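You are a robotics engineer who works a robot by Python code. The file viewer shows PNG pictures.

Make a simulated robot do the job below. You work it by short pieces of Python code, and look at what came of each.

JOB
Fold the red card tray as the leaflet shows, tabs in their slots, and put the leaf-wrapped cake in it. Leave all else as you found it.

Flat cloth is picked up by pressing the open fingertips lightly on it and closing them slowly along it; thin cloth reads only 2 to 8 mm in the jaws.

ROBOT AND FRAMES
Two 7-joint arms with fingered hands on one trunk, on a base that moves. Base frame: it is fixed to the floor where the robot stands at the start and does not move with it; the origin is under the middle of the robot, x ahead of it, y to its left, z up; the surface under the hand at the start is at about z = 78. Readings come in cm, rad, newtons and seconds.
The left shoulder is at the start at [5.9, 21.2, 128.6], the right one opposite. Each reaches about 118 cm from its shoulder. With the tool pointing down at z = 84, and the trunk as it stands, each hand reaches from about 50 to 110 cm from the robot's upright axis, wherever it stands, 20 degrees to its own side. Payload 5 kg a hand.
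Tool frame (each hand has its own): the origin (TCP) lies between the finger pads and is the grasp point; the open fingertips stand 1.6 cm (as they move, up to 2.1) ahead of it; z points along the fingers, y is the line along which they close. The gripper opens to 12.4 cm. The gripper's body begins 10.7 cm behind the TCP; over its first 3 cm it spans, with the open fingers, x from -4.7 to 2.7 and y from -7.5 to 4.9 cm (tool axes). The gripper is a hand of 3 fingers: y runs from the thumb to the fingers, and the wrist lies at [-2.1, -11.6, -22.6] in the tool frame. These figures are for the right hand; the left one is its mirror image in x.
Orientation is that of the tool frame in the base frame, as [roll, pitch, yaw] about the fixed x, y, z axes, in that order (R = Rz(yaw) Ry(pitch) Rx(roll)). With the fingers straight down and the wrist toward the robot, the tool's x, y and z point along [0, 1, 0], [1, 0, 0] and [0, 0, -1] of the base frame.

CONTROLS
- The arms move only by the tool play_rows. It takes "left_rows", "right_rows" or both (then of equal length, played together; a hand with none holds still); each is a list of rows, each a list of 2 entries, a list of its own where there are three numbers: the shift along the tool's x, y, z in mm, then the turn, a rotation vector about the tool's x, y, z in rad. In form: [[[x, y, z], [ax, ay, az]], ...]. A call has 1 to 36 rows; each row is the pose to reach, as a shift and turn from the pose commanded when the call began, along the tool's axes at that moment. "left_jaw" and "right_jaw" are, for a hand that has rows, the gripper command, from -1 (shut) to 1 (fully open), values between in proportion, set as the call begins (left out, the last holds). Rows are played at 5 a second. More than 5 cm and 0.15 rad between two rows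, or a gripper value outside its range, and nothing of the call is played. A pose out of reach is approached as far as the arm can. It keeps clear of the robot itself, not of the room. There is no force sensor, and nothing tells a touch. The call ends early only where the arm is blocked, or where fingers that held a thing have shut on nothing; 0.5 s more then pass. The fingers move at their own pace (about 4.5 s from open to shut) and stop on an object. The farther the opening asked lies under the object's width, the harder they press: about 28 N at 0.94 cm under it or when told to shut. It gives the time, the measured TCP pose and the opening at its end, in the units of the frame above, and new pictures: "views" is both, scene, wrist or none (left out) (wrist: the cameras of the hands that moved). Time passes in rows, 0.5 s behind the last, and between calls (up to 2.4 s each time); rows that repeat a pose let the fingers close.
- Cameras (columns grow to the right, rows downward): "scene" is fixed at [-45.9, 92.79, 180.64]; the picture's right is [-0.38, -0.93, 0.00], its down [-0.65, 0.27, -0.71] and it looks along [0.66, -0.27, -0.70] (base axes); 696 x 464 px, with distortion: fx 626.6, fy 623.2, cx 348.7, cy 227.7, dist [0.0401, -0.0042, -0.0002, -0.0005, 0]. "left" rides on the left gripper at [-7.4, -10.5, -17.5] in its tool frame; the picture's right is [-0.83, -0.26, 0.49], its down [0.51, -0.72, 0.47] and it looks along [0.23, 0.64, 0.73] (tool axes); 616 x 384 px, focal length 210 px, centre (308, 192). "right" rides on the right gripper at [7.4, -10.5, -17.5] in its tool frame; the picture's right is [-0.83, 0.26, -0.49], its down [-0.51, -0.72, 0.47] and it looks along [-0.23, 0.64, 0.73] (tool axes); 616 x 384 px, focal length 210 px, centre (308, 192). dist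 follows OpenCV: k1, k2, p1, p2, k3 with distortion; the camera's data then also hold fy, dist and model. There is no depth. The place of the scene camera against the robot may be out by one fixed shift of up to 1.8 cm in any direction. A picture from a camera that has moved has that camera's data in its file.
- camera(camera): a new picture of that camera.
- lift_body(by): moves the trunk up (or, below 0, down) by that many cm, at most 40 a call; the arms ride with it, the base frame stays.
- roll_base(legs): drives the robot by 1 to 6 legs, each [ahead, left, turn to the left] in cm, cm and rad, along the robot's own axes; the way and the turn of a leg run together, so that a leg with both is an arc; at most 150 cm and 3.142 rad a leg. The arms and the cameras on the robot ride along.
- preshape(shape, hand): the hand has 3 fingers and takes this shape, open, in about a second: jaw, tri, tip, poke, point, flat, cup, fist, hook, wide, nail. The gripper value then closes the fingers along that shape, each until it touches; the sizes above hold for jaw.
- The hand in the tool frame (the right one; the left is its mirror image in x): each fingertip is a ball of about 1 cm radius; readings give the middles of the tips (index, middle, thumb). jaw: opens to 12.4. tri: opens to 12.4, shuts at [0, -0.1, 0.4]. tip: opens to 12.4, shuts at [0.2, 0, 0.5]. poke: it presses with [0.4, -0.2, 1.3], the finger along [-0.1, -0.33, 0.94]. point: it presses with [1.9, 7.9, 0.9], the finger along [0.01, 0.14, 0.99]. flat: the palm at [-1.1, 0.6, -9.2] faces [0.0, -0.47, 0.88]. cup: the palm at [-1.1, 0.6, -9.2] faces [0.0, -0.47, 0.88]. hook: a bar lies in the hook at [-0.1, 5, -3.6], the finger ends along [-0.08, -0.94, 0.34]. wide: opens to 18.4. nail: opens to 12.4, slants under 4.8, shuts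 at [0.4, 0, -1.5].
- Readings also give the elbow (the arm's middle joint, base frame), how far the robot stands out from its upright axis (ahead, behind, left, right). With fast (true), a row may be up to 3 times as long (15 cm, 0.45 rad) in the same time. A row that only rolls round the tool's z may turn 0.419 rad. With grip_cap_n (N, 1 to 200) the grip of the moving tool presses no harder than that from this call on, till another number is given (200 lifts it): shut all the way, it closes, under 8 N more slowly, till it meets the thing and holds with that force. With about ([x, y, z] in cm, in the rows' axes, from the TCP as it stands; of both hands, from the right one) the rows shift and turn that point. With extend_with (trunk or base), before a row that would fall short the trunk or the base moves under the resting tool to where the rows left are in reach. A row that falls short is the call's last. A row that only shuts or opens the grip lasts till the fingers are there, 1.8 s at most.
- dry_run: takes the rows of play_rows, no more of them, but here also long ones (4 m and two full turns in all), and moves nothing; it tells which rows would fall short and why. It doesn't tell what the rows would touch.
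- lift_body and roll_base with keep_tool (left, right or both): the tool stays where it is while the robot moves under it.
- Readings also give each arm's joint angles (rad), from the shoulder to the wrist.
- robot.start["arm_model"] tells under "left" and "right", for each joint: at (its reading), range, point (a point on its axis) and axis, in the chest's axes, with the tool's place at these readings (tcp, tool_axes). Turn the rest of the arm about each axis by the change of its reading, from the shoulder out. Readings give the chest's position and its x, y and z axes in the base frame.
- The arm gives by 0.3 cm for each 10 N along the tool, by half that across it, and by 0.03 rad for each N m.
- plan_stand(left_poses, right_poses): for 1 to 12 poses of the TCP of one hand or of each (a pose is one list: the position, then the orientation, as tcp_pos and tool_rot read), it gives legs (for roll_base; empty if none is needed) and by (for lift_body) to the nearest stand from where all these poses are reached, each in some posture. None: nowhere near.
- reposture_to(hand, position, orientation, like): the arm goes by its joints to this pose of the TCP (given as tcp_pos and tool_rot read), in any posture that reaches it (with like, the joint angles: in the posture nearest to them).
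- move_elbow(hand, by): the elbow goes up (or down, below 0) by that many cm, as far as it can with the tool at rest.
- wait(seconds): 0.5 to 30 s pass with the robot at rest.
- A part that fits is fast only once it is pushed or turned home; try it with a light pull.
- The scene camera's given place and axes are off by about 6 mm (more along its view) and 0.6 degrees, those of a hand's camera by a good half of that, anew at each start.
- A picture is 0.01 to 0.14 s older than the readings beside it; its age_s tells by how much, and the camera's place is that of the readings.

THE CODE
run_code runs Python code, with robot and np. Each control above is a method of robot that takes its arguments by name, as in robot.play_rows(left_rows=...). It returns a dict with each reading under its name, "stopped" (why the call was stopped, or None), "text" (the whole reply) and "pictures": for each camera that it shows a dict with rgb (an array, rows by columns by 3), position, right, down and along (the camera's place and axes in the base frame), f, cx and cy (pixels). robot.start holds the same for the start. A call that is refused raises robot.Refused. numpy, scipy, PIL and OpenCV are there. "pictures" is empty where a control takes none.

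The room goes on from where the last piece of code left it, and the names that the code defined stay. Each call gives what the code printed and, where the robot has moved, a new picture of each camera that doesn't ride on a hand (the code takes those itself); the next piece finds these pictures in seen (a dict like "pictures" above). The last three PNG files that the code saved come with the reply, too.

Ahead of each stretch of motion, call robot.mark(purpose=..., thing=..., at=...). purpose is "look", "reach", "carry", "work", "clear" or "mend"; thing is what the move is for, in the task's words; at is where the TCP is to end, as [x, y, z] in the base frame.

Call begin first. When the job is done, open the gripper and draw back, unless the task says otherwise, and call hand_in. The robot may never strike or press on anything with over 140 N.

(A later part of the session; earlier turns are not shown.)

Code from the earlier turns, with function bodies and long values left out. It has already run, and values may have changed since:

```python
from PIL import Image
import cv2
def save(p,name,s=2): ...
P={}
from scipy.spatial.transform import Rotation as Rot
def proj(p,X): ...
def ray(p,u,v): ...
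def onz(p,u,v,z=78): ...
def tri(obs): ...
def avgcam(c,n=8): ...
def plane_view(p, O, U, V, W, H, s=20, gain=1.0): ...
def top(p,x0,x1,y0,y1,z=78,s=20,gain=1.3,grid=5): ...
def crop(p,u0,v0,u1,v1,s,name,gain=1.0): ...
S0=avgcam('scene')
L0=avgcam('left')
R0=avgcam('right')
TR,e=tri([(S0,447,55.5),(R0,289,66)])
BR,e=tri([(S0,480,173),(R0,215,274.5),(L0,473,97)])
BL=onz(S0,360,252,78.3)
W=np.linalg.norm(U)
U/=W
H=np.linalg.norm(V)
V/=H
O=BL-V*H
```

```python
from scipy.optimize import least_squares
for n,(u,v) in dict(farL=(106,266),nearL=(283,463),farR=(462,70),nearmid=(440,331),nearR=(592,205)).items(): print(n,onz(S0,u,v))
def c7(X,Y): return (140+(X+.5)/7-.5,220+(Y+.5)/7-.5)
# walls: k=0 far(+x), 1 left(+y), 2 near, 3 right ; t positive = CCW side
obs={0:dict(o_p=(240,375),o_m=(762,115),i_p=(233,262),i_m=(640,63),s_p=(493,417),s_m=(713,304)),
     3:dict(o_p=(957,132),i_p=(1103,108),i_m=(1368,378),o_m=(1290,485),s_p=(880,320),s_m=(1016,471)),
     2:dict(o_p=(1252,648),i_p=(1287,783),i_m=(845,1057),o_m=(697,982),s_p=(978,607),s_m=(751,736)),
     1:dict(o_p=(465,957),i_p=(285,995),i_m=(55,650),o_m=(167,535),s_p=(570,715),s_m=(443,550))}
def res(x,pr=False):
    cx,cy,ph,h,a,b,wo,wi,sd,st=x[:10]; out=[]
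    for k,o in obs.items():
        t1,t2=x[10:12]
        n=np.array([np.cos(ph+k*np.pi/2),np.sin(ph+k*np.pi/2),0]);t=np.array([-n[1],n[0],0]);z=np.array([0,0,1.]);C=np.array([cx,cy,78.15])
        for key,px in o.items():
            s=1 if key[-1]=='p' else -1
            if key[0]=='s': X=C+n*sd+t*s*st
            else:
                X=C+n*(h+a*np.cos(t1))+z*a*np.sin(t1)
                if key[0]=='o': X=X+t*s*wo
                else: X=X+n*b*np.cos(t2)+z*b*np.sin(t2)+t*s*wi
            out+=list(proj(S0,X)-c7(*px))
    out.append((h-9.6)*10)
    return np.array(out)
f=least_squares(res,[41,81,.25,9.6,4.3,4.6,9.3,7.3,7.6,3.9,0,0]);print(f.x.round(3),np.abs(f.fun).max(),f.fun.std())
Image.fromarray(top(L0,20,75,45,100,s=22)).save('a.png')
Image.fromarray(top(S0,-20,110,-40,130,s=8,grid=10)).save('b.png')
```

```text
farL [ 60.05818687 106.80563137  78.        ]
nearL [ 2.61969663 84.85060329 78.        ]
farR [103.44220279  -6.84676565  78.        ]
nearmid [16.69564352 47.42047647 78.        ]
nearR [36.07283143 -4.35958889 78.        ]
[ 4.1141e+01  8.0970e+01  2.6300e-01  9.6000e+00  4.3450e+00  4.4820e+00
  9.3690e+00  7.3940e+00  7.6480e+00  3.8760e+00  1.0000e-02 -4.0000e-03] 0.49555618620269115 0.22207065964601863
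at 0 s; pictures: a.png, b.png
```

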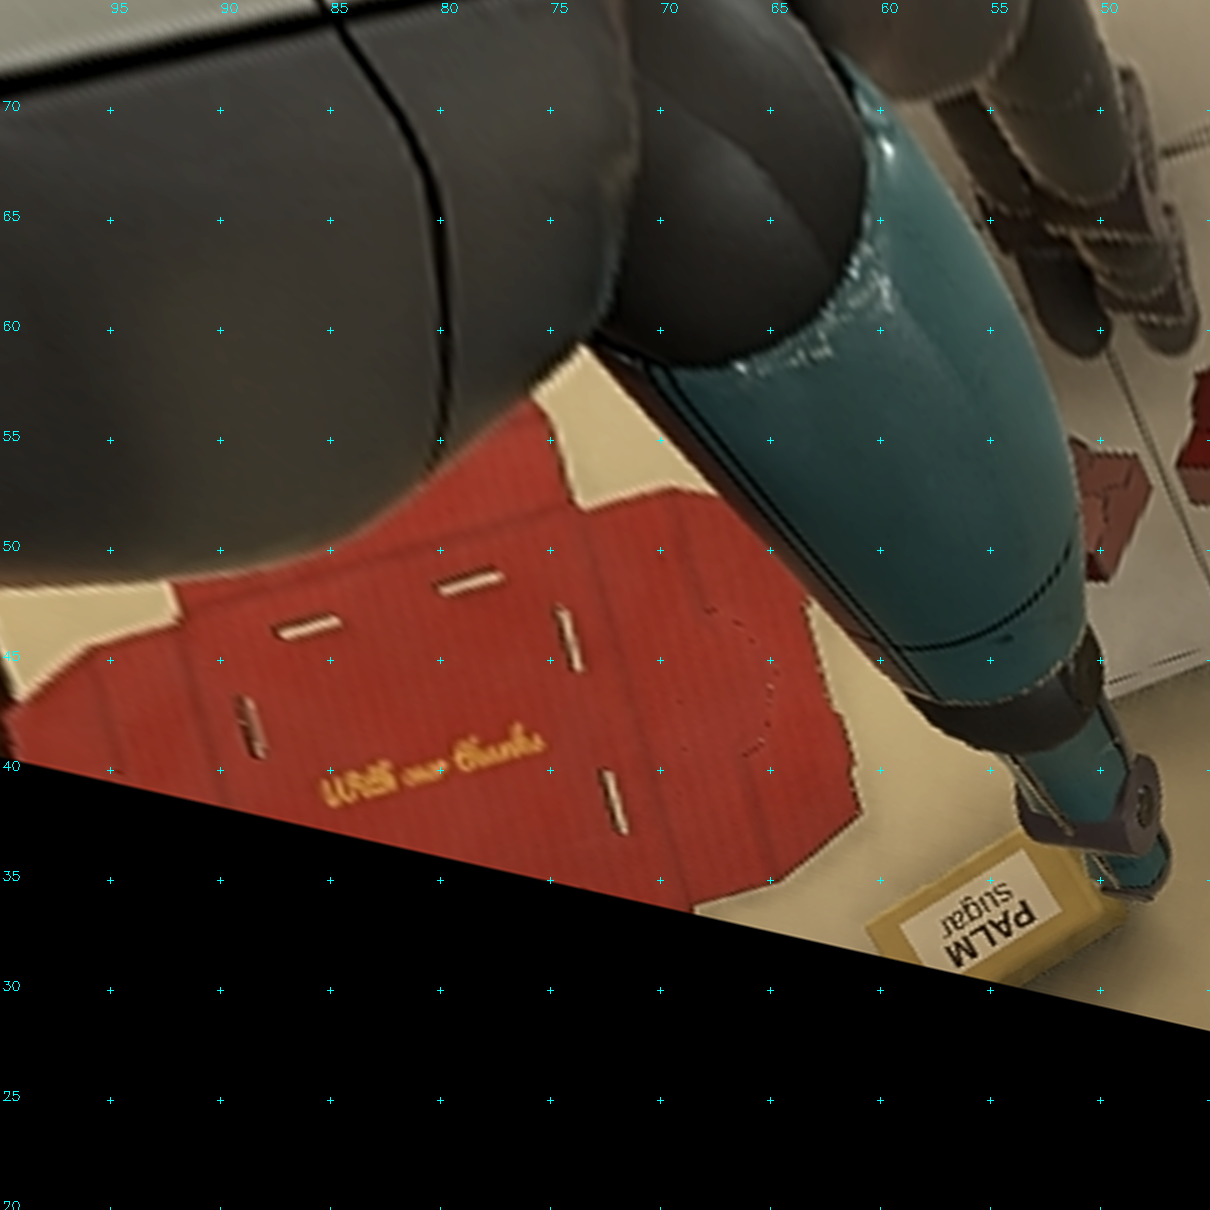

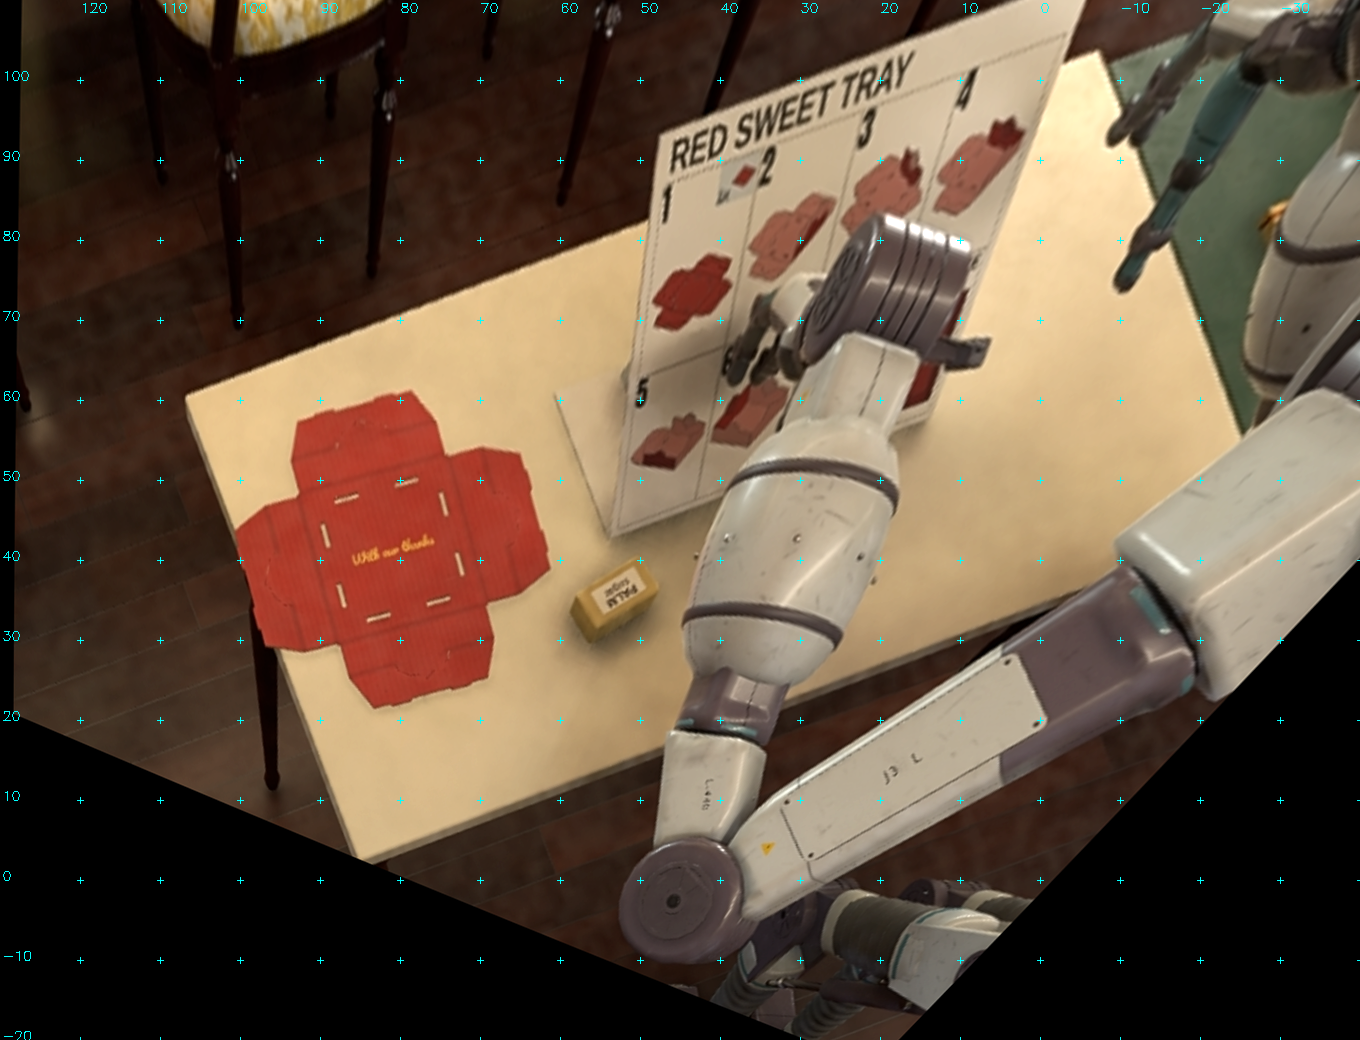

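```python
AM=robot.start['arm_model']; last=robot.start
Z=np.array([0,0,1.])
TH=np.radians(20.9); TU=np.array([np.cos(TH),np.sin(TH),0]); TV=np.array([-np.sin(TH),np.cos(TH),0]); TO=np.array([1.5,84.4,0])
def T(u,v,z): return TO+u*TU+v*TV+z*Z
def toT(X): d=np.asarray(X)-TO; return np.array([d@TU,d@TV,d[2]])
def rv(ax,deg): return Rot.from_rotvec(np.asarray(ax,float)*np.radians(deg)).as_matrix()
def ori(yaw,pitch=0,side=0):
    # yaw: heading of tool y from table's u (deg); pitch>0: fingers point toward +y (wrist sinks back); side>0: fingers point to +x
    a=TH+np.radians(yaw); y=np.array([np.cos(a),np.sin(a),0]); z=-Z; x=np.cross(y,z)
    return np.stack([x,y,z],1)@rv([1,0,0],-pitch)@rv([0,1,0],side)
def eul(R): return list(Rot.from_matrix(R).as_euler('xyz'))
def fk(h,q,cp,cR):
    m=AM[h]; R=np.eye(3); t=np.zeros(3); pts=[]
    for i in range(7):
        p=np.array(m['point'][i]); a=np.array(m['axis'][i]); a=a/np.linalg.norm(a)
        pts.append(cp+cR@(R@p+t))
        Ri=Rot.from_rotvec(a*(q[i]-m['at'][i])).as_matrix()
        t=R@(p-Ri@p)+t; R=R@Ri
    return cp+cR@(R@np.array(m['tcp'])+t), cR@R@np.array(m['tool_axes']).T, np.array(pts)
def ik(h,p,R,cp,cR,q0,ez=None):
    rg=np.array(AM[h]['range'])
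    def f(q):
        a,B,pts=fk(h,q,cp,cR)
        return np.r_[a-p,30*Rot.from_matrix(B@R.T).as_rotvec(),0.05*(q-q0),[] if ez is None else 0.03*(pts[3][2]-ez)]
    s=least_squares(f,np.clip(q0,rg[:,0]+.01,rg[:,1]-.01),bounds=(rg[:,0],rg[:,1]))
    return s.x,np.linalg.norm(s.fun[:6]),fk(h,s.x,cp,cR)[2]
cR0=np.array(last['chest axes']).T
for (bu,bv) in [(-37,-12),(-37,-20)]:
  cp=T(bu+3.66,bv,129.4); cR=rv(Z,20.9)@cR0
  print(bu,bv)
  for h,p,R in [('left',T(37,6,74),ori(-90,45)),('left',T(37,0,86),ori(-90,20)),('left',T(37,-5,81),ori(-90,0)),('left',T(25,-11,81),ori(0,0)),('left',T(31,-23,81),ori(90,0)),('left',T(43,-17,81),ori(-180,0)),
              ('right',T(34,-14,79.7),ori(0,0,20)),('right',T(34,-9,79.7),ori(60,0,20)),('right',T(34,-14,79.7),ori(90,0,0)),('right',T(34,-14,79.7),ori(-90,0,0)),('right',T(19.5,-62,80),ori(0,0,0))]:
    for ez in (100,115):
        q0=np.array([.6,.8,-.3,1.7,0,-1.3,0]) if h=='left' else np.array([.6,.6,-.7,1.7,0,-1.5,.6])
        if h=='left': q0=np.array([.6,.6,.7,1.7,0,-1.5,-.6])
        q,e,pts=ik(h,p,R,cp,cR,q0,ez); print(h,toT(p).round(0),q.round(2),round(e,2),toT(pts[3]).round(0),proj(S0,pts[[1,3,5]]).round(0).tolist())
print(proj(S0,T(34,-5,80)))
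```

```text
-37 -12
left [37.  6. 74.] [ 1.13  0.56 -0.88  0.81  2.43 -1.41 -1.91] 0.0 [-2. 32. 99.] [[409.0, 544.0], [69.0, 585.0], [3.0, 415.0]]
left [37.  6. 74.] [ 1.31  0.63 -1.38  0.81  2.86 -1.33 -2.07] 0.01 [  1.  34. 104.] [[409.0, 544.0], [23.0, 565.0], [3.0, 415.0]]
left [37.  0. 86.] [ 1.12  0.59 -0.66  1.38  1.75 -1.31 -1.22] 0.0 [ -2.  34. 100.] [[409.0, 544.0], [56.0, 599.0], [25.0, 300.0]]
left [37.  0. 86.] [ 1.55  0.78 -1.45  1.38  2.33 -0.94 -1.43] 0.0 [  2.  40. 114.] [[409.0, 544.0], [-81.0, 569.0], [25.0, 300.0]]
left [37. -5. 81.] [ 1.19  0.48 -0.81  1.4   1.38 -1.35 -1.  ] 0.0 [  1.  29. 100.] [[409.0, 544.0], [82.0, 544.0], [97.0, 260.0]]
left [37. -5. 81.] [ 1.61  0.63 -1.54  1.4   1.87 -0.93 -1.02] 0.0 [  7.  35. 114.] [[409.0, 544.0], [-36.0, 492.0], [97.0, 260.0]]
left [ 25. -11.  81.] [ 1.17  0.58 -1.24  2.04  0.3  -1.52  1.27] 0.0 [ -1.  33. 100.] [[409.0, 544.0], [61.0, 585.0], [267.0, 298.0]]
left [ 25. -11.  81.] [ 1.64  0.61 -1.78  2.04  0.48 -1.36  1.65] 0.0 [  7.  34. 115.] [[409.0, 544.0], [-29.0, 480.0], [267.0, 298.0]]
left [ 31. -23.  81.] [ 0.83 -0.4  -0.43  1.34 -0.82 -2.01  1.78] 4.71 [-10. -11.  91.] [[409.0, 544.0], [380.0, 432.0], [322.0, 199.0]]
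left [ 31. -23.  81.] [ 0.83 -0.4  -0.43  1.34 -0.82 -2.01  1.78] 4.71 [-10. -11.  91.] [[409.0, 544.0], [380.0, 432.0], [322.0, 199.0]]
left [ 43. -17.  81.] [ 1.93 -0.4   2.57  0.58 -2.36 -1.66  3.  ] 7.7 [ 13.  -8. 124.] [[409.0, 544.0], [247.0, 208.0], [154.0, 170.0]]
left [ 43. -17.  81.] [ 1.93 -0.4   2.57  0.58 -2.36 -1.66  3.  ] 7.7 [ 13.  -8. 124.] [[409.0, 544.0], [247.0, 208.0], [154.0, 170.0]]
right [ 34. -14.  80.] [ 1.13  0.65 -1.1   1.83  0.49 -1.04  1.23] 0.0 [ -4. -60. 100.] [[671.0, 268.0], [540.0, 218.0], [303.0, 237.0]]
right [ 34. -14.  80.] [ 1.62  0.71 -1.74  1.83  0.51 -0.83  1.68] 0.0 [  5. -62. 115.] [[671.0, 268.0], [526.0, 130.0], [303.0, 237.0]]
right [34. -9. 80.] [ 1.21  0.46 -0.98  1.42  1.4  -1.11 -0.3 ] 0.0 [  2. -52. 100.] [[671.0, 268.0], [489.0, 223.0], [256.0, 199.0]]
right [34. -9. 80.] [ 1.64  0.55 -1.68  1.42  1.89 -0.7  -0.34] 0.0 [  9. -55. 114.] [[671.0, 268.0], [484.0, 135.0], [256.0, 199.0]]
right [ 34. -14.  80.] [ 1.2   0.49 -0.93  1.47  1.38 -1.25 -0.9 ] 0.0 [  1. -53. 100.] [[671.0, 268.0], [496.0, 221.0], [264.0, 188.0]]
right [ 34. -14.  80.] [ 1.63  0.6  -1.62  1.47  1.82 -0.84 -0.91] 0.0 [  8. -57. 115.] [[671.0, 268.0], [497.0, 133.0], [264.0, 188.0]]
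right [ 34. -14.  80.] [ 0.85 -0.4  -0.18  1.39 -0.98 -1.99  1.55] 0.01 [ -9. -14.  91.] [[671.0, 268.0], [389.0, 415.0], [170.0, 261.0]]
right [ 34. -14.  80.] [ 0.85 -0.4  -0.18  1.39 -0.98 -1.99  1.55] 0.02 [ -9. -14.  91.] [[671.0, 268.0], [389.0, 415.0], [170.0, 261.0]]
right [ 19. -62.  80.] [ 0.13  0.91  0.16  1.98  0.77 -1.05  0.27] 0.0 [-36. -71. 100.] [[671.0, 268.0], [745.0, 280.0], [507.0, 168.0]]
right [ 19. -62.  80.] [ 0.11  1.3  -0.11  1.98  0.78 -0.76  0.64] 0.0 [-32. -79. 115.] [[671.0, 268.0], [783.0, 180.0], [507.0, 168.0]]
-37 -20
left [37.  6. 74.] [ 1.12  0.52 -0.62  0.64  2.22 -1.62 -1.92] 0.0 [-1. 23. 99.] [[474.0, 475.0], [137.0, 527.0], [3.0, 415.0]]
left [37.  6. 74.] [ 1.32  0.63 -1.37  0.64  2.86 -1.5  -2.1 ] 0.01 [  1.  27. 105.] [[474.0, 475.0], [88.0, 511.0], [3.0, 415.0]]
left [37.  0. 86.] [ 1.08  0.63 -0.54  1.32  1.76 -1.43 -1.31] 0.0 [ -4.  28. 100.] [[474.0, 475.0], [113.0, 570.0], [25.0, 300.0]]
left [37.  0. 86.] [ 1.51  0.85 -1.39  1.32  2.36 -1.05 -1.51] 0.0 [ -1.  35. 114.] [[474.0, 475.0], [-11.0, 548.0], [25.0, 300.0]]
left [37. -5. 81.] [ 1.14  0.56 -0.71  1.4   1.41 -1.41 -1.1 ] 0.0 [ -1.  24. 100.] [[474.0, 475.0], [126.0, 531.0], [97.0, 260.0]]
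left [37. -5. 81.] [ 1.57  0.74 -1.48  1.4   1.91 -0.99 -1.14] 0.0 [  4.  31. 114.] [[474.0, 475.0], [15.0, 487.0], [97.0, 260.0]]
left [ 25. -11.  81.] [ 1.06  0.72 -1.09  2.09  0.32 -1.44  1.16] 0.0 [ -7.  30. 100.] [[474.0, 475.0], [103.0, 607.0], [267.0, 298.0]]
left [ 25. -11.  81.] [ 1.58  0.79 -1.72  2.09  0.45 -1.28  1.55] 0.0 [  2.  33. 114.] [[474.0, 475.0], [2.0, 510.0], [267.0, 298.0]]
left [ 31. -23.  81.] [ 0.79 -0.4  -0.3   1.45 -0.95 -2.01  1.61] 2.37 [-12. -18.  90.] [[474.0, 475.0], [420.0, 411.0], [324.0, 190.0]]
left [ 31. -23.  81.] [ 0.79 -0.4  -0.3   1.45 -0.95 -2.01  1.61] 2.37 [-12. -18.  90.] [[474.0, 475.0], [420.0, 411.0], [324.0, 190.0]]
left [ 43. -17.  81.] [ 1.61 -0.4   1.24  0.46 -1.27 -2.01  3.  ] 3.84 [ 11. -14. 114.] [[474.0, 475.0], [298.0, 241.0], [167.0, 160.0]]
left [ 43. -17.  81.] [ 1.61 -0.4   1.24  0.46 -1.27 -2.01  3.  ] 3.84 [ 11. -14. 114.] [[474.0, 475.0], [298.0, 241.0], [167.0, 160.0]]
right [ 34. -14.  80.] [ 1.21  0.53 -1.21  1.78  0.43 -1.09  1.35] 0.0 [  1. -62. 100.] [[704.0, 233.0], [530.0, 201.0], [303.0, 237.0]]
right [ 34. -14.  80.] [ 1.65  0.55 -1.79  1.78  0.49 -0.9   1.79] 0.0 [  9. -63. 115.] [[704.0, 233.0], [512.0, 116.0], [303.0, 237.0]]
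right [34. -9. 80.] [ 1.25  0.34 -1.04  1.37  1.35 -1.07 -0.22] 0.0 [  4. -54. 100.] [[704.0, 233.0], [488.0, 210.0], [256.0, 199.0]]
right [34. -9. 80.] [ 1.66  0.42 -1.71  1.37  1.85 -0.66 -0.23] 0.0 [ 11. -57. 114.] [[704.0, 233.0], [480.0, 124.0], [256.0, 199.0]]
right [ 34. -14.  80.] [ 1.24  0.38 -1.    1.43  1.33 -1.21 -0.81] 0.0 [  4. -56. 100.] [[704.0, 233.0], [495.0, 207.0], [264.0, 188.0]]
right [ 34. -14.  80.] [ 1.65  0.47 -1.66  1.43  1.78 -0.8  -0.81] 0.0 [ 11. -60. 115.] [[704.0, 233.0], [492.0, 121.0], [264.0, 188.0]]
right [ 34. -14.  80.] [ 0.88 -0.4  -0.32  1.28 -0.86 -2.01  1.72] 1.96 [ -8. -21.  92.] [[704.0, 233.0], [416.0, 378.0], [178.0, 264.0]]
right [ 34. -14.  80.] [ 0.88 -0.4  -0.32  1.28 -0.86 -2.01  1.72] 1.96 [ -8. -21.  92.] [[704.0, 233.0], [416.0, 377.0], [178.0, 264.0]]
right [ 19. -62.  80.] [ 0.2   0.93 -0.02  2.09  0.63 -1.09  0.48] 0.0 [-34. -80. 100.] [[704.0, 233.0], [752.0, 249.0], [507.0, 168.0]]
right [ 19. -62.  80.] [ 0.43  1.31 -0.49  2.09  0.61 -0.85  0.89] 0.0 [-28. -87. 115.] [[704.0, 233.0], [777.0, 149.0], [507.0, 168.0]]
[197.71368378 324.55915502]
at 0 s; pictures: none, as the robot has not moved
```

```python
def leg(p0,p1):
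    d=np.array(p1[:2])-p0[:2]; w=p1[2]-p0[2]; a=-(p0[2]+w/2)
    l=np.array([[np.cos(a),-np.sin(a)],[np.sin(a),np.cos(a)]])@d/np.sinc(w/2/np.pi)
    return [float(l[0]),float(l[1]),float(w)]
p0=np.array(last['robot x, y, heading']); p1=np.r_[T(-36.5,-63,0)[:2],TH]; p2=np.r_[T(-36,-9,0)[:2],TH]
legs=[leg(p0,p1),leg(p1,p2)];print(legs)
nL=np.cross(U,V); nL*=np.sign(nL[2])
p=p0.copy();mn=[]
for l in legs:
    for i in range(20):
        a=p[2]+l[2]/40; p=p+np.r_[(rv(Z,np.degrees(a))@[l[0],l[1],0])[:2],l[2]]/20
        mn.append([(np.r_[p[:2],0]+rv(Z,np.degrees(p[2]))@np.array(t)-BR)@nL for t in ([66.2,10.4,96.7],[48.1,45.3,90.9])])
print(np.min(mn,0),mn[0])
assert np.min(mn)>2.5
robot.mark(purpose='reach',thing='red card tray',at=list(T(23,0,97)))
last=robot.roll_base(legs=legs);print(last['text'])
L1=avgcam('left');R1=avgcam('right');save(L1,'a.png');save(R1,'b.png')
```

```text
[[-8.063017802417265, 14.36995703298449, 0.3637738136668148], [0.5000000000000064, 53.99999999999999, 0.0]]
[1.88548939 4.47178893] [np.float64(1.9040266033629507), np.float64(4.4717889294038144)]
Traceback (most recent call last):
  File "code6", line 15, in <module>
    assert np.min(mn)>2.5
           ^^^^^^^^^^^^^^
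AssertionError
at 0 s; pictures: none, as the robot has not moved
```

```python
p1=np.r_[T(-38.5,-69,0)[:2],TH-0.2]
legs=[leg(p0,p1),leg(p1,p2)];print(legs)
p=p0.copy();mn=[]
for l in legs:
    for i in range(20):
        a=p[2]+l[2]/40; p=p+np.r_[(rv(Z,np.degrees(a))@[l[0],l[1],0])[:2],l[2]]/20
        row=[]
        for t in ([66.2,10.4,96.7],[68,11,102],[48.1,45.3,90.9]):
            d=np.r_[p[:2],0]+rv(Z,np.degrees(p[2]))@np.array(t)-BR
            row.append(np.hypot(max(d@nL,0),max(d@U,0)))
        mn.append(row)
print(np.min(mn,0),mn[0])
assert np.min(mn)>3.5
robot.mark(purpose='reach',thing='red card tray',at=list(T(23,0,97)))
last=robot.roll_base(legs=legs);print(last['text'])
L1=avgcam('left');R1=avgcam('right');save(L1,'a.png');save(R1,'b.png')
```

```text
[[-9.668132791099792, 7.107342064250988, 0.16377381366681482], [-3.5083388941851883, 60.04986653955544, 0.2]]
[3.57923727 4.49234074 4.39690438] [np.float64(6.787456144618296), np.float64(7.194839588110184), np.float64(4.396904384916099)]
t: 6.8
left_tcp_pos: [-5.74, 118.93, 91.47]
left_tool_rot: [3.141, 0.0, 1.93]
left_gripper_width: 12.39
left_shape: jaw
left_fingertips: [[-0.87, 7.03, 0.39], [1.63, 7.08, 0.47], [0.0, -7.17, 0.21]]
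left_joint angles: [-0.127, 0.649, 0.6, 2.47, 0.808, -1.422, 0.197]
left_elbow: [-56.82, 108.66, 95.07]
right_tcp_pos: [22.99, 93.27, 97.2]
right_tool_rot: [-3.14, 0.001, 1.926]
right_gripper_width: 12.37
right_shape: jaw
right_fingertips: [[0.87, 7.09, 0.4], [-1.61, 7.15, 0.48], [-0.07, -7.14, 0.22]]
right_joint angles: [0.904, 0.003, -0.724, 2.119, -0.099, -2.011, 0.677]
right_elbow: [6.96, 56.94, 88.15]
trunk travel left (down, up): [-47.6, 8.7]
robot x, y, heading: [-28.99, 63.62, 0.357]
stands out: [68.9, 26.0, 60.8, 29.2]
chest position: [-25.35, 65.04, 129.35]
chest axes: [[0.8637, 0.3226, -0.3873], [-0.3497, 0.9369, 0.0005], [0.363, 0.135, 0.922]]
at 7 s; pictures: scene, a.png, b.png
```

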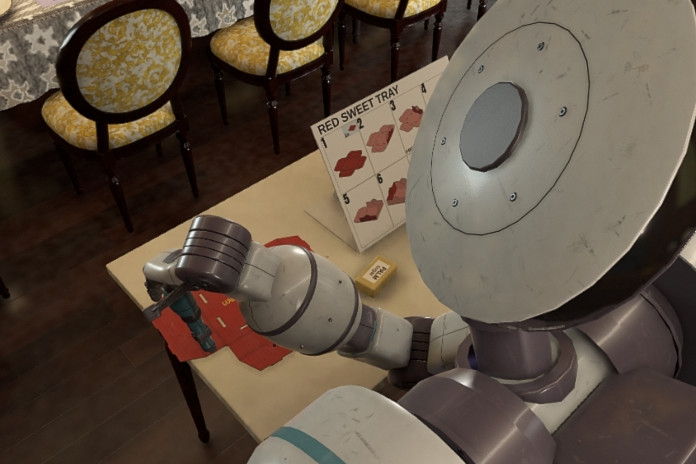

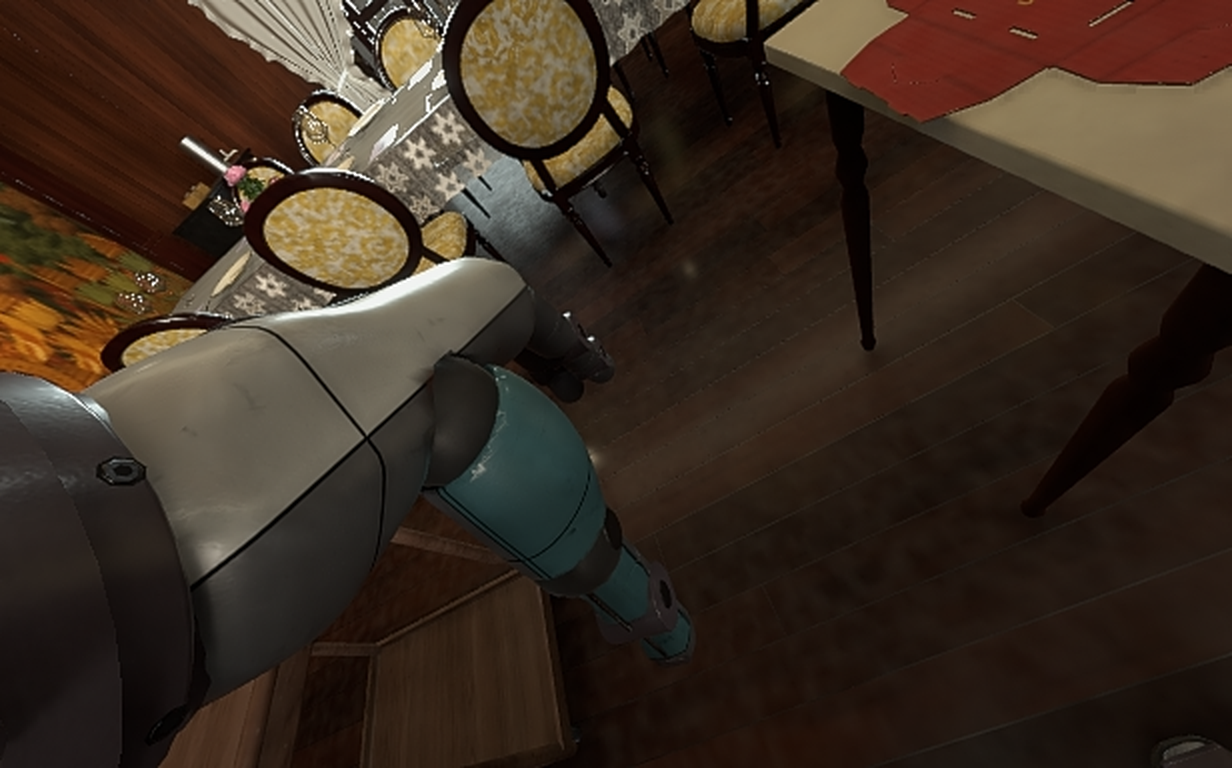

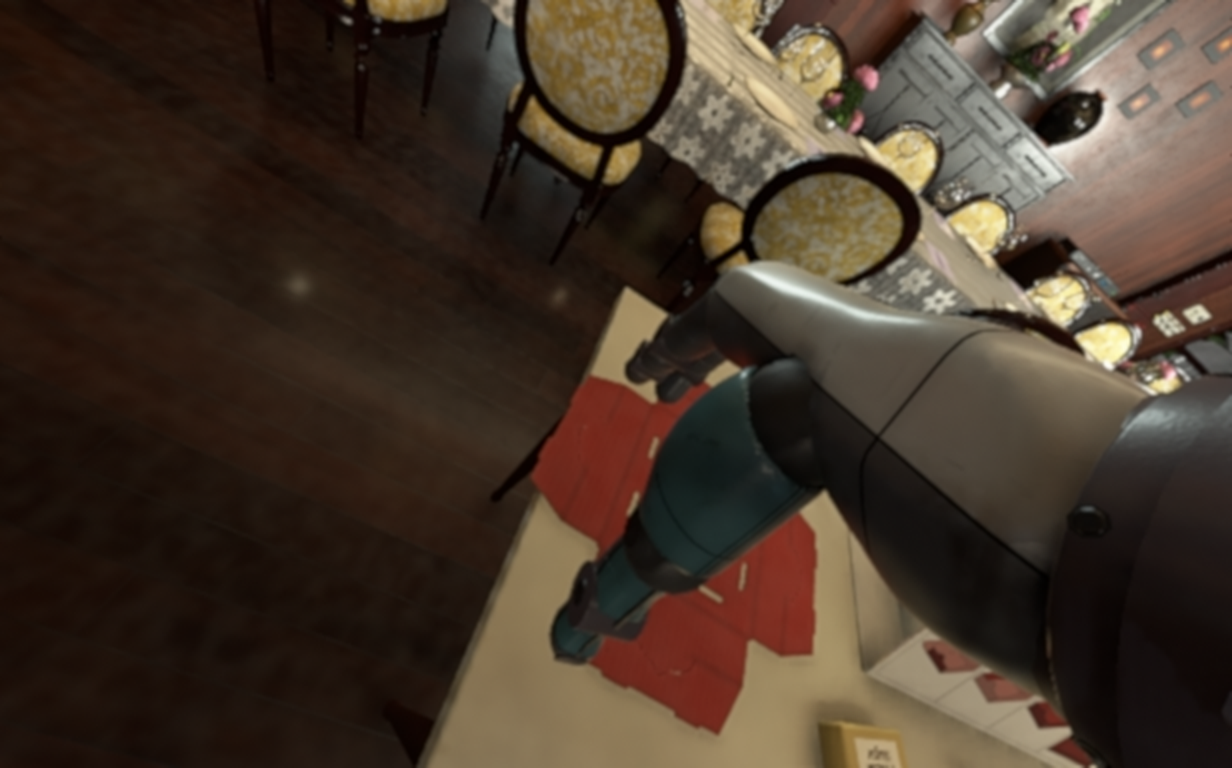

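```python
for u,v in [(285,378),(270,292),(187,328)]: print([toT(onz(L1,u,v,z)).round(0) for z in (30,45,60)])
print('foot',toT(onz(L1,288,368,0)))
def topT(p,u0,u1,v0,v1,z=78,s=20,gain=1.5,grid=5):
    im=plane_view(p,T(u1,v1,z),-TV,-TU,v1-v0,u1-u0,s,gain).copy()
    for x in np.arange(np.ceil(u0/grid)*grid,u1,grid):
        for y in np.arange(np.ceil(v0/grid)*grid,v1,grid):
            cv2.drawMarker(im,(int((v1-y)*s),int((u1-x)*s)),(0,255,255),cv2.MARKER_CROSS,6,1)
        cv2.putText(im,'%d'%x,(2,int((u1-x)*s)),0,0.45,(0,255,255),1)
    for y in np.arange(np.ceil(v0/grid)*grid,v1,grid): cv2.putText(im,'%d'%y,(int((v1-y)*s),12),0,0.45,(0,255,255),1)
    return im
Image.fromarray(np.hstack([topT(p,10,65,-40,5,78.2,s=16) for p in (L1,R1)])).save('a.png')
Image.fromarray(np.hstack([topT(p,10,65,-40,5,78.2,s=16) for p in (L0,S0)])).save('b.png')
crop(L1,376,0,616,140,6,'c.png',1.8)
```

```text
[array([-2., 83., 30.]), array([-3., 73., 45.]), array([-3., 62., 60.])]
[array([27., 84., 30.]), array([21., 73., 45.]), array([15., 63., 60.])]
[array([ 30., 136.,  30.]), array([ 23., 115.,  45.]), array([16., 95., 60.])]
foot [  1.66949091 101.63660625   0.        ]
at 7 s; pictures: a.png, b.png, c.png
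```

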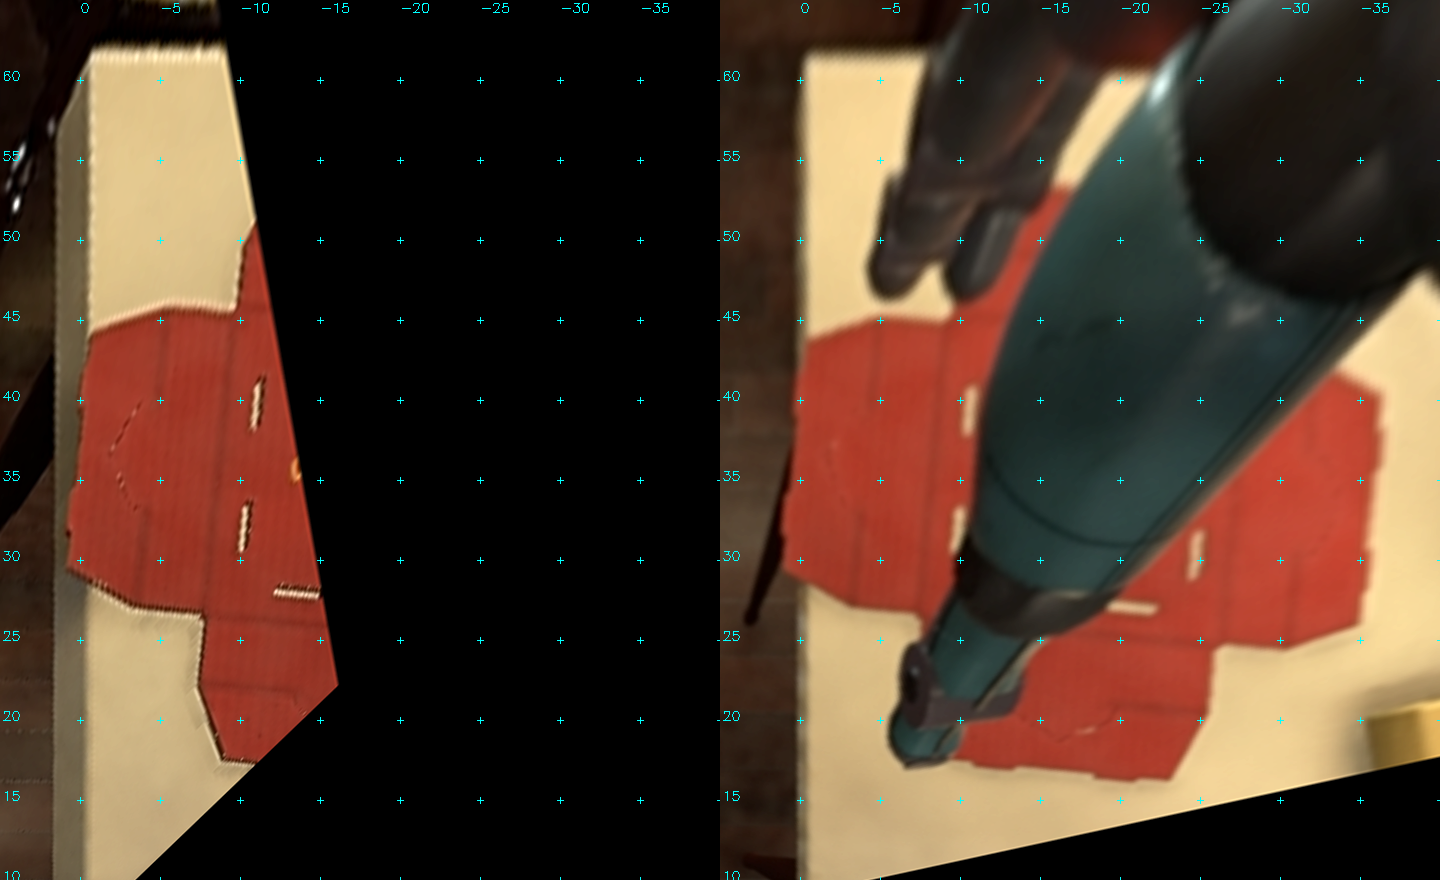

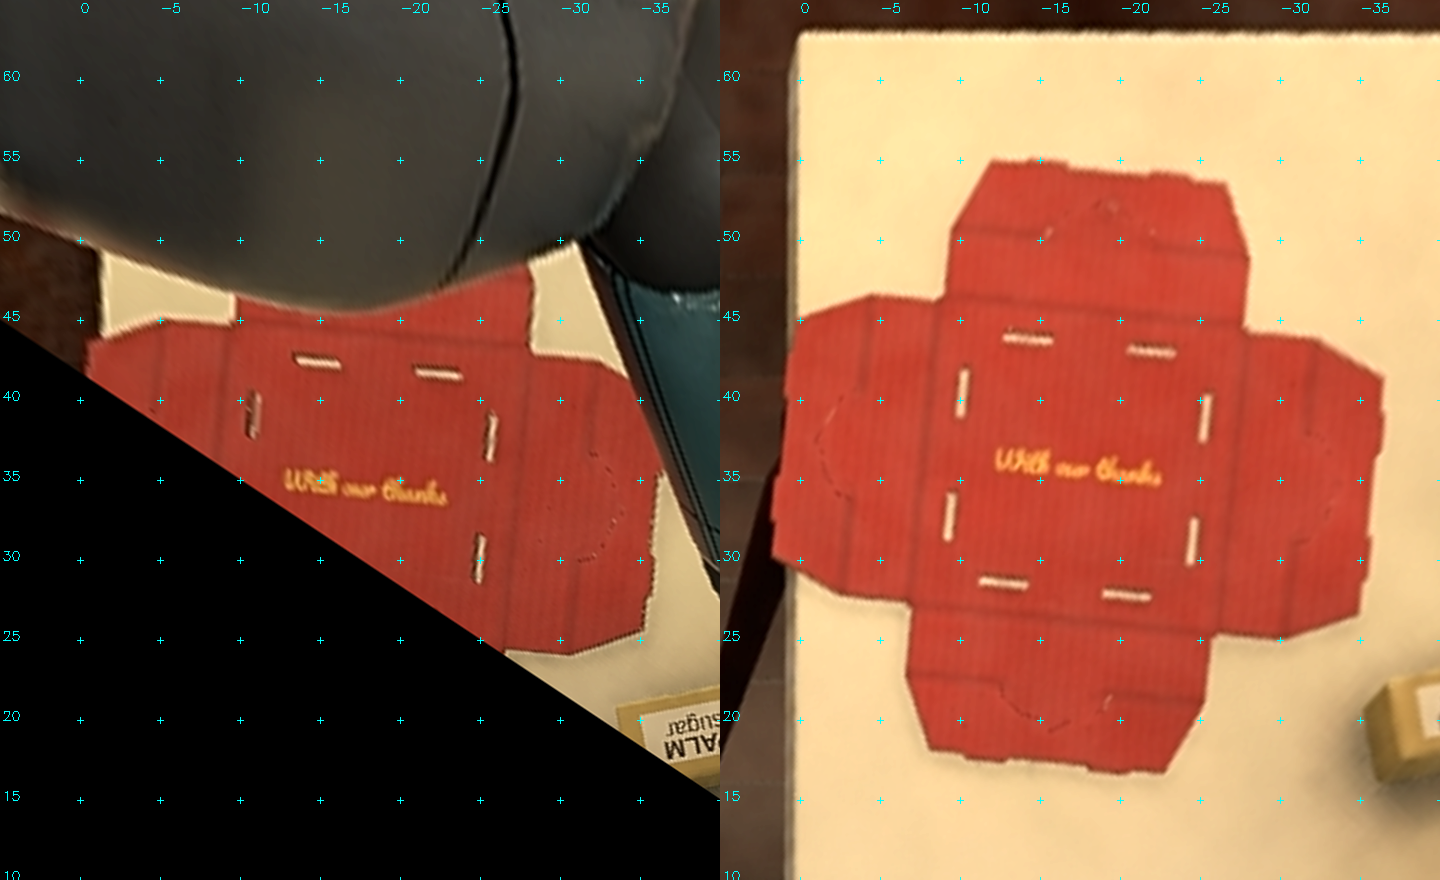

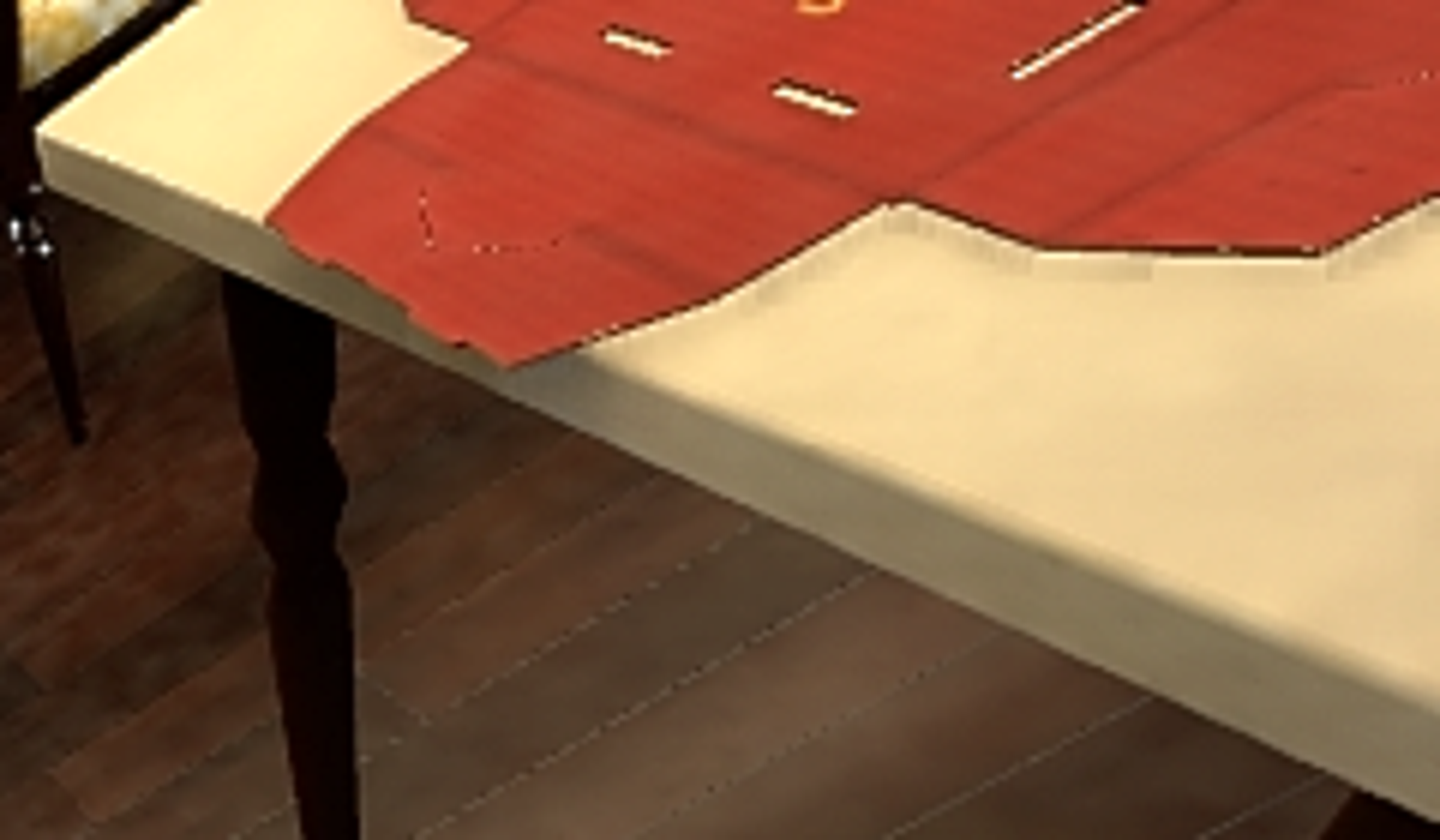

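```python
from scipy.spatial.transform import Slerp
def meas(h): return np.array(last[h+'_tcp_pos'],float),Rot.from_euler('xyz',last[h+'_tool_rot']).as_matrix()
def chest(): return np.array(last['chest position']),np.array(last['chest axes']).T
def tips(h):
    p,R=meas(h); return np.array([p+R@np.array(t) for t in last[h+'_fingertips']])
CMD={h:meas(h) for h in ('left','right')}
def status():
    print('t',last['t'],'stopped',last['stopped'])
    for h in CMD:
        p,R=meas(h)
        print(h,'tcp',toT(p).round(2),'err',(toT(p)-toT(CMD[h][0])).round(2),'rot err',np.degrees(Rot.from_matrix(CMD[h][1].T@R).as_rotvec()).round(1),'w',last[h+'_gripper_width'])
        print('   tips',[toT(t).round(2).tolist() for t in tips(h)],last[h+'_fingertips'])
        print('   q',last[h+'_joint angles'],'elbow',toT(last[h+'_elbow']).round(0))
def rows_of(h,path):
    p0,R0_=CMD[h]
    return [[(10*R0_.T@(p-p0)).tolist(),Rot.from_matrix(R0_.T@R).as_rotvec().tolist()] for p,R in path]
def seg(a,b,n=None,step=3.0,ang=0.11,ease=False):
    d=np.linalg.norm(b[0]-a[0]); w=Rot.from_matrix(a[1].T@b[1]).as_rotvec()
    if n is None: n=max(1,int(np.ceil(max(d/step,np.linalg.norm(w)/ang))))
    ss=np.arange(1,n+1)/n
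    if ease: ss=0.5*ss+0.5*(3*ss**2-2*ss**3)
    return [(a[0]+(b[0]-a[0])*s,a[1]@Rot.from_rotvec(w*s).as_matrix()) for s in ss]
def play(left=None,right=None,dry=False,**kw):
    global last
    ps={h:list(p) for h,p in (('left',left),('right',right)) if p}
    n=max(len(p) for p in ps.values())
    for h in ps: ps[h]+= [ps[h][-1]]*(n-len(ps[h]))
    a={h+'_rows':rows_of(h,p) for h,p in ps.items()}
    if dry: return robot.dry_run(**a)
    last=robot.play_rows(**a,**kw)
    for h in ps: CMD[h]=ps[h][-1]
    if last['stopped']:
        print('STOPPED',last['text'])
        for h in ps: CMD[h]=meas(h)
    return last
def jaw(w): return float(np.clip(2*w/12.4-1,-1,1))
def card_T(u,v,yaw):
    a=TH+np.radians(yaw); t=np.array([np.cos(a),np.sin(a),0]); n=np.array([-t[1],t[0],0]); return T(u,v,0),n,t
tgt=(T(34.5,-18.3,86),ori(-5.7,2,8))
q,e,pts=ik('right',*tgt,*chest(),np.array([1.4,.65,-1.4,1.8,.5,-1,1.4]),108);print(q,e,toT(pts[3]))
q0=np.array(last['right_joint angles'])
for s in np.linspace(0,1,6):
    a,B,pp=fk('right',q0+(q-q0)*s,*chest());print(toT(a).round(0),toT(pp[3]).round(0))
robot.mark(purpose='reach',thing='red card tray',at=list(tgt[0]))
last=robot.reposture_to(hand='right',position=list(tgt[0]),orientation=eul(tgt[1]),like=list(q));CMD['right']=tgt
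print(last['text']);status()
R2=avgcam('right');L2=avgcam('left');save(R2,'a.png');save(L2,'b.png')
```

```text
[ 1.34619965  0.77256464 -1.27534634  1.98057189  0.49100331 -1.27049842
  1.36043464] 3.7989942090313474e-05 [ -0.14920861 -60.84654747 108.0290564 ]
[23.  1. 97.] [ -5. -28.  88.]
[27. -0. 96.] [ -2. -35.  90.]
[29. -2. 93.] [  1. -42.  94.]
[31. -6. 91.] [  2. -49.  98.]
[ 33. -11.  88.] [  1. -55. 103.]
[ 35. -18.  86.] [ -0. -61. 108.]
t: 10.0
left_tcp_pos: [-5.87, 119.09, 91.36]
left_tool_rot: [3.141, 0.0, 1.93]
left_gripper_width: 12.39
left_shape: jaw
left_fingertips: [[-0.87, 7.03, 0.39], [1.63, 7.08, 0.47], [0.0, -7.17, 0.21]]
left_joint angles: [-0.126, 0.649, 0.602, 2.471, 0.808, -1.424, 0.197]
left_elbow: [-56.81, 108.88, 94.81]
right_tcp_pos: [40.26, 79.61, 85.87]
right_tool_rot: [3.105, -0.141, 1.838]
right_gripper_width: 12.37
right_shape: jaw
right_fingertips: [[0.87, 7.09, 0.4], [-1.61, 7.15, 0.48], [-0.07, -7.14, 0.22]]
right_joint angles: [1.299, 0.761, -1.215, 1.981, 0.476, -1.29, 1.326]
right_elbow: [22.26, 27.98, 106.51]
trunk travel left (down, up): [-47.6, 8.7]
robot x, y, heading: [-29.0, 63.65, 0.357]
stands out: [80.0, 26.0, 60.8, 60.4]
chest position: [-25.42, 65.27, 129.25]
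chest axes: [[0.8633, 0.3222, -0.3886], [-0.3497, 0.9369, -0.0001], [0.364, 0.136, 0.9214]]
t 10.0 stopped None
left tcp [ 5.49 35.04 91.36] err [-0.06  0.2  -0.11] rot err [0. 0. 0.] w 12.39
   tips [[12.52, 34.13, 90.97], [12.58, 36.63, 90.89], [-1.68, 35.08, 91.15]] [[-0.87, 7.03, 0.39], [1.63, 7.08, 0.47], [0.0, -7.17, 0.21]]
   q [-0.126, 0.649, 0.602, 2.471, 0.808, -1.424, 0.197] elbow [-46.  44.  95.]
right tcp [ 34.5  -18.3   85.87] err [ 0.   -0.   -0.13] rot err [-0.1  0.1  0.2] w 12.37
   tips [[41.65, -18.12, 85.85], [41.48, -20.56, 85.43], [27.41, -17.61, 85.38]] [[0.87, 7.09, 0.4], [-1.61, 7.15, 0.48], [-0.07, -7.14, 0.22]]
   q [1.299, 0.761, -1.215, 1.981, 0.476, -1.29, 1.326] elbow [ -1. -60. 107.]
at 10 s; pictures: scene, a.png, b.png
```

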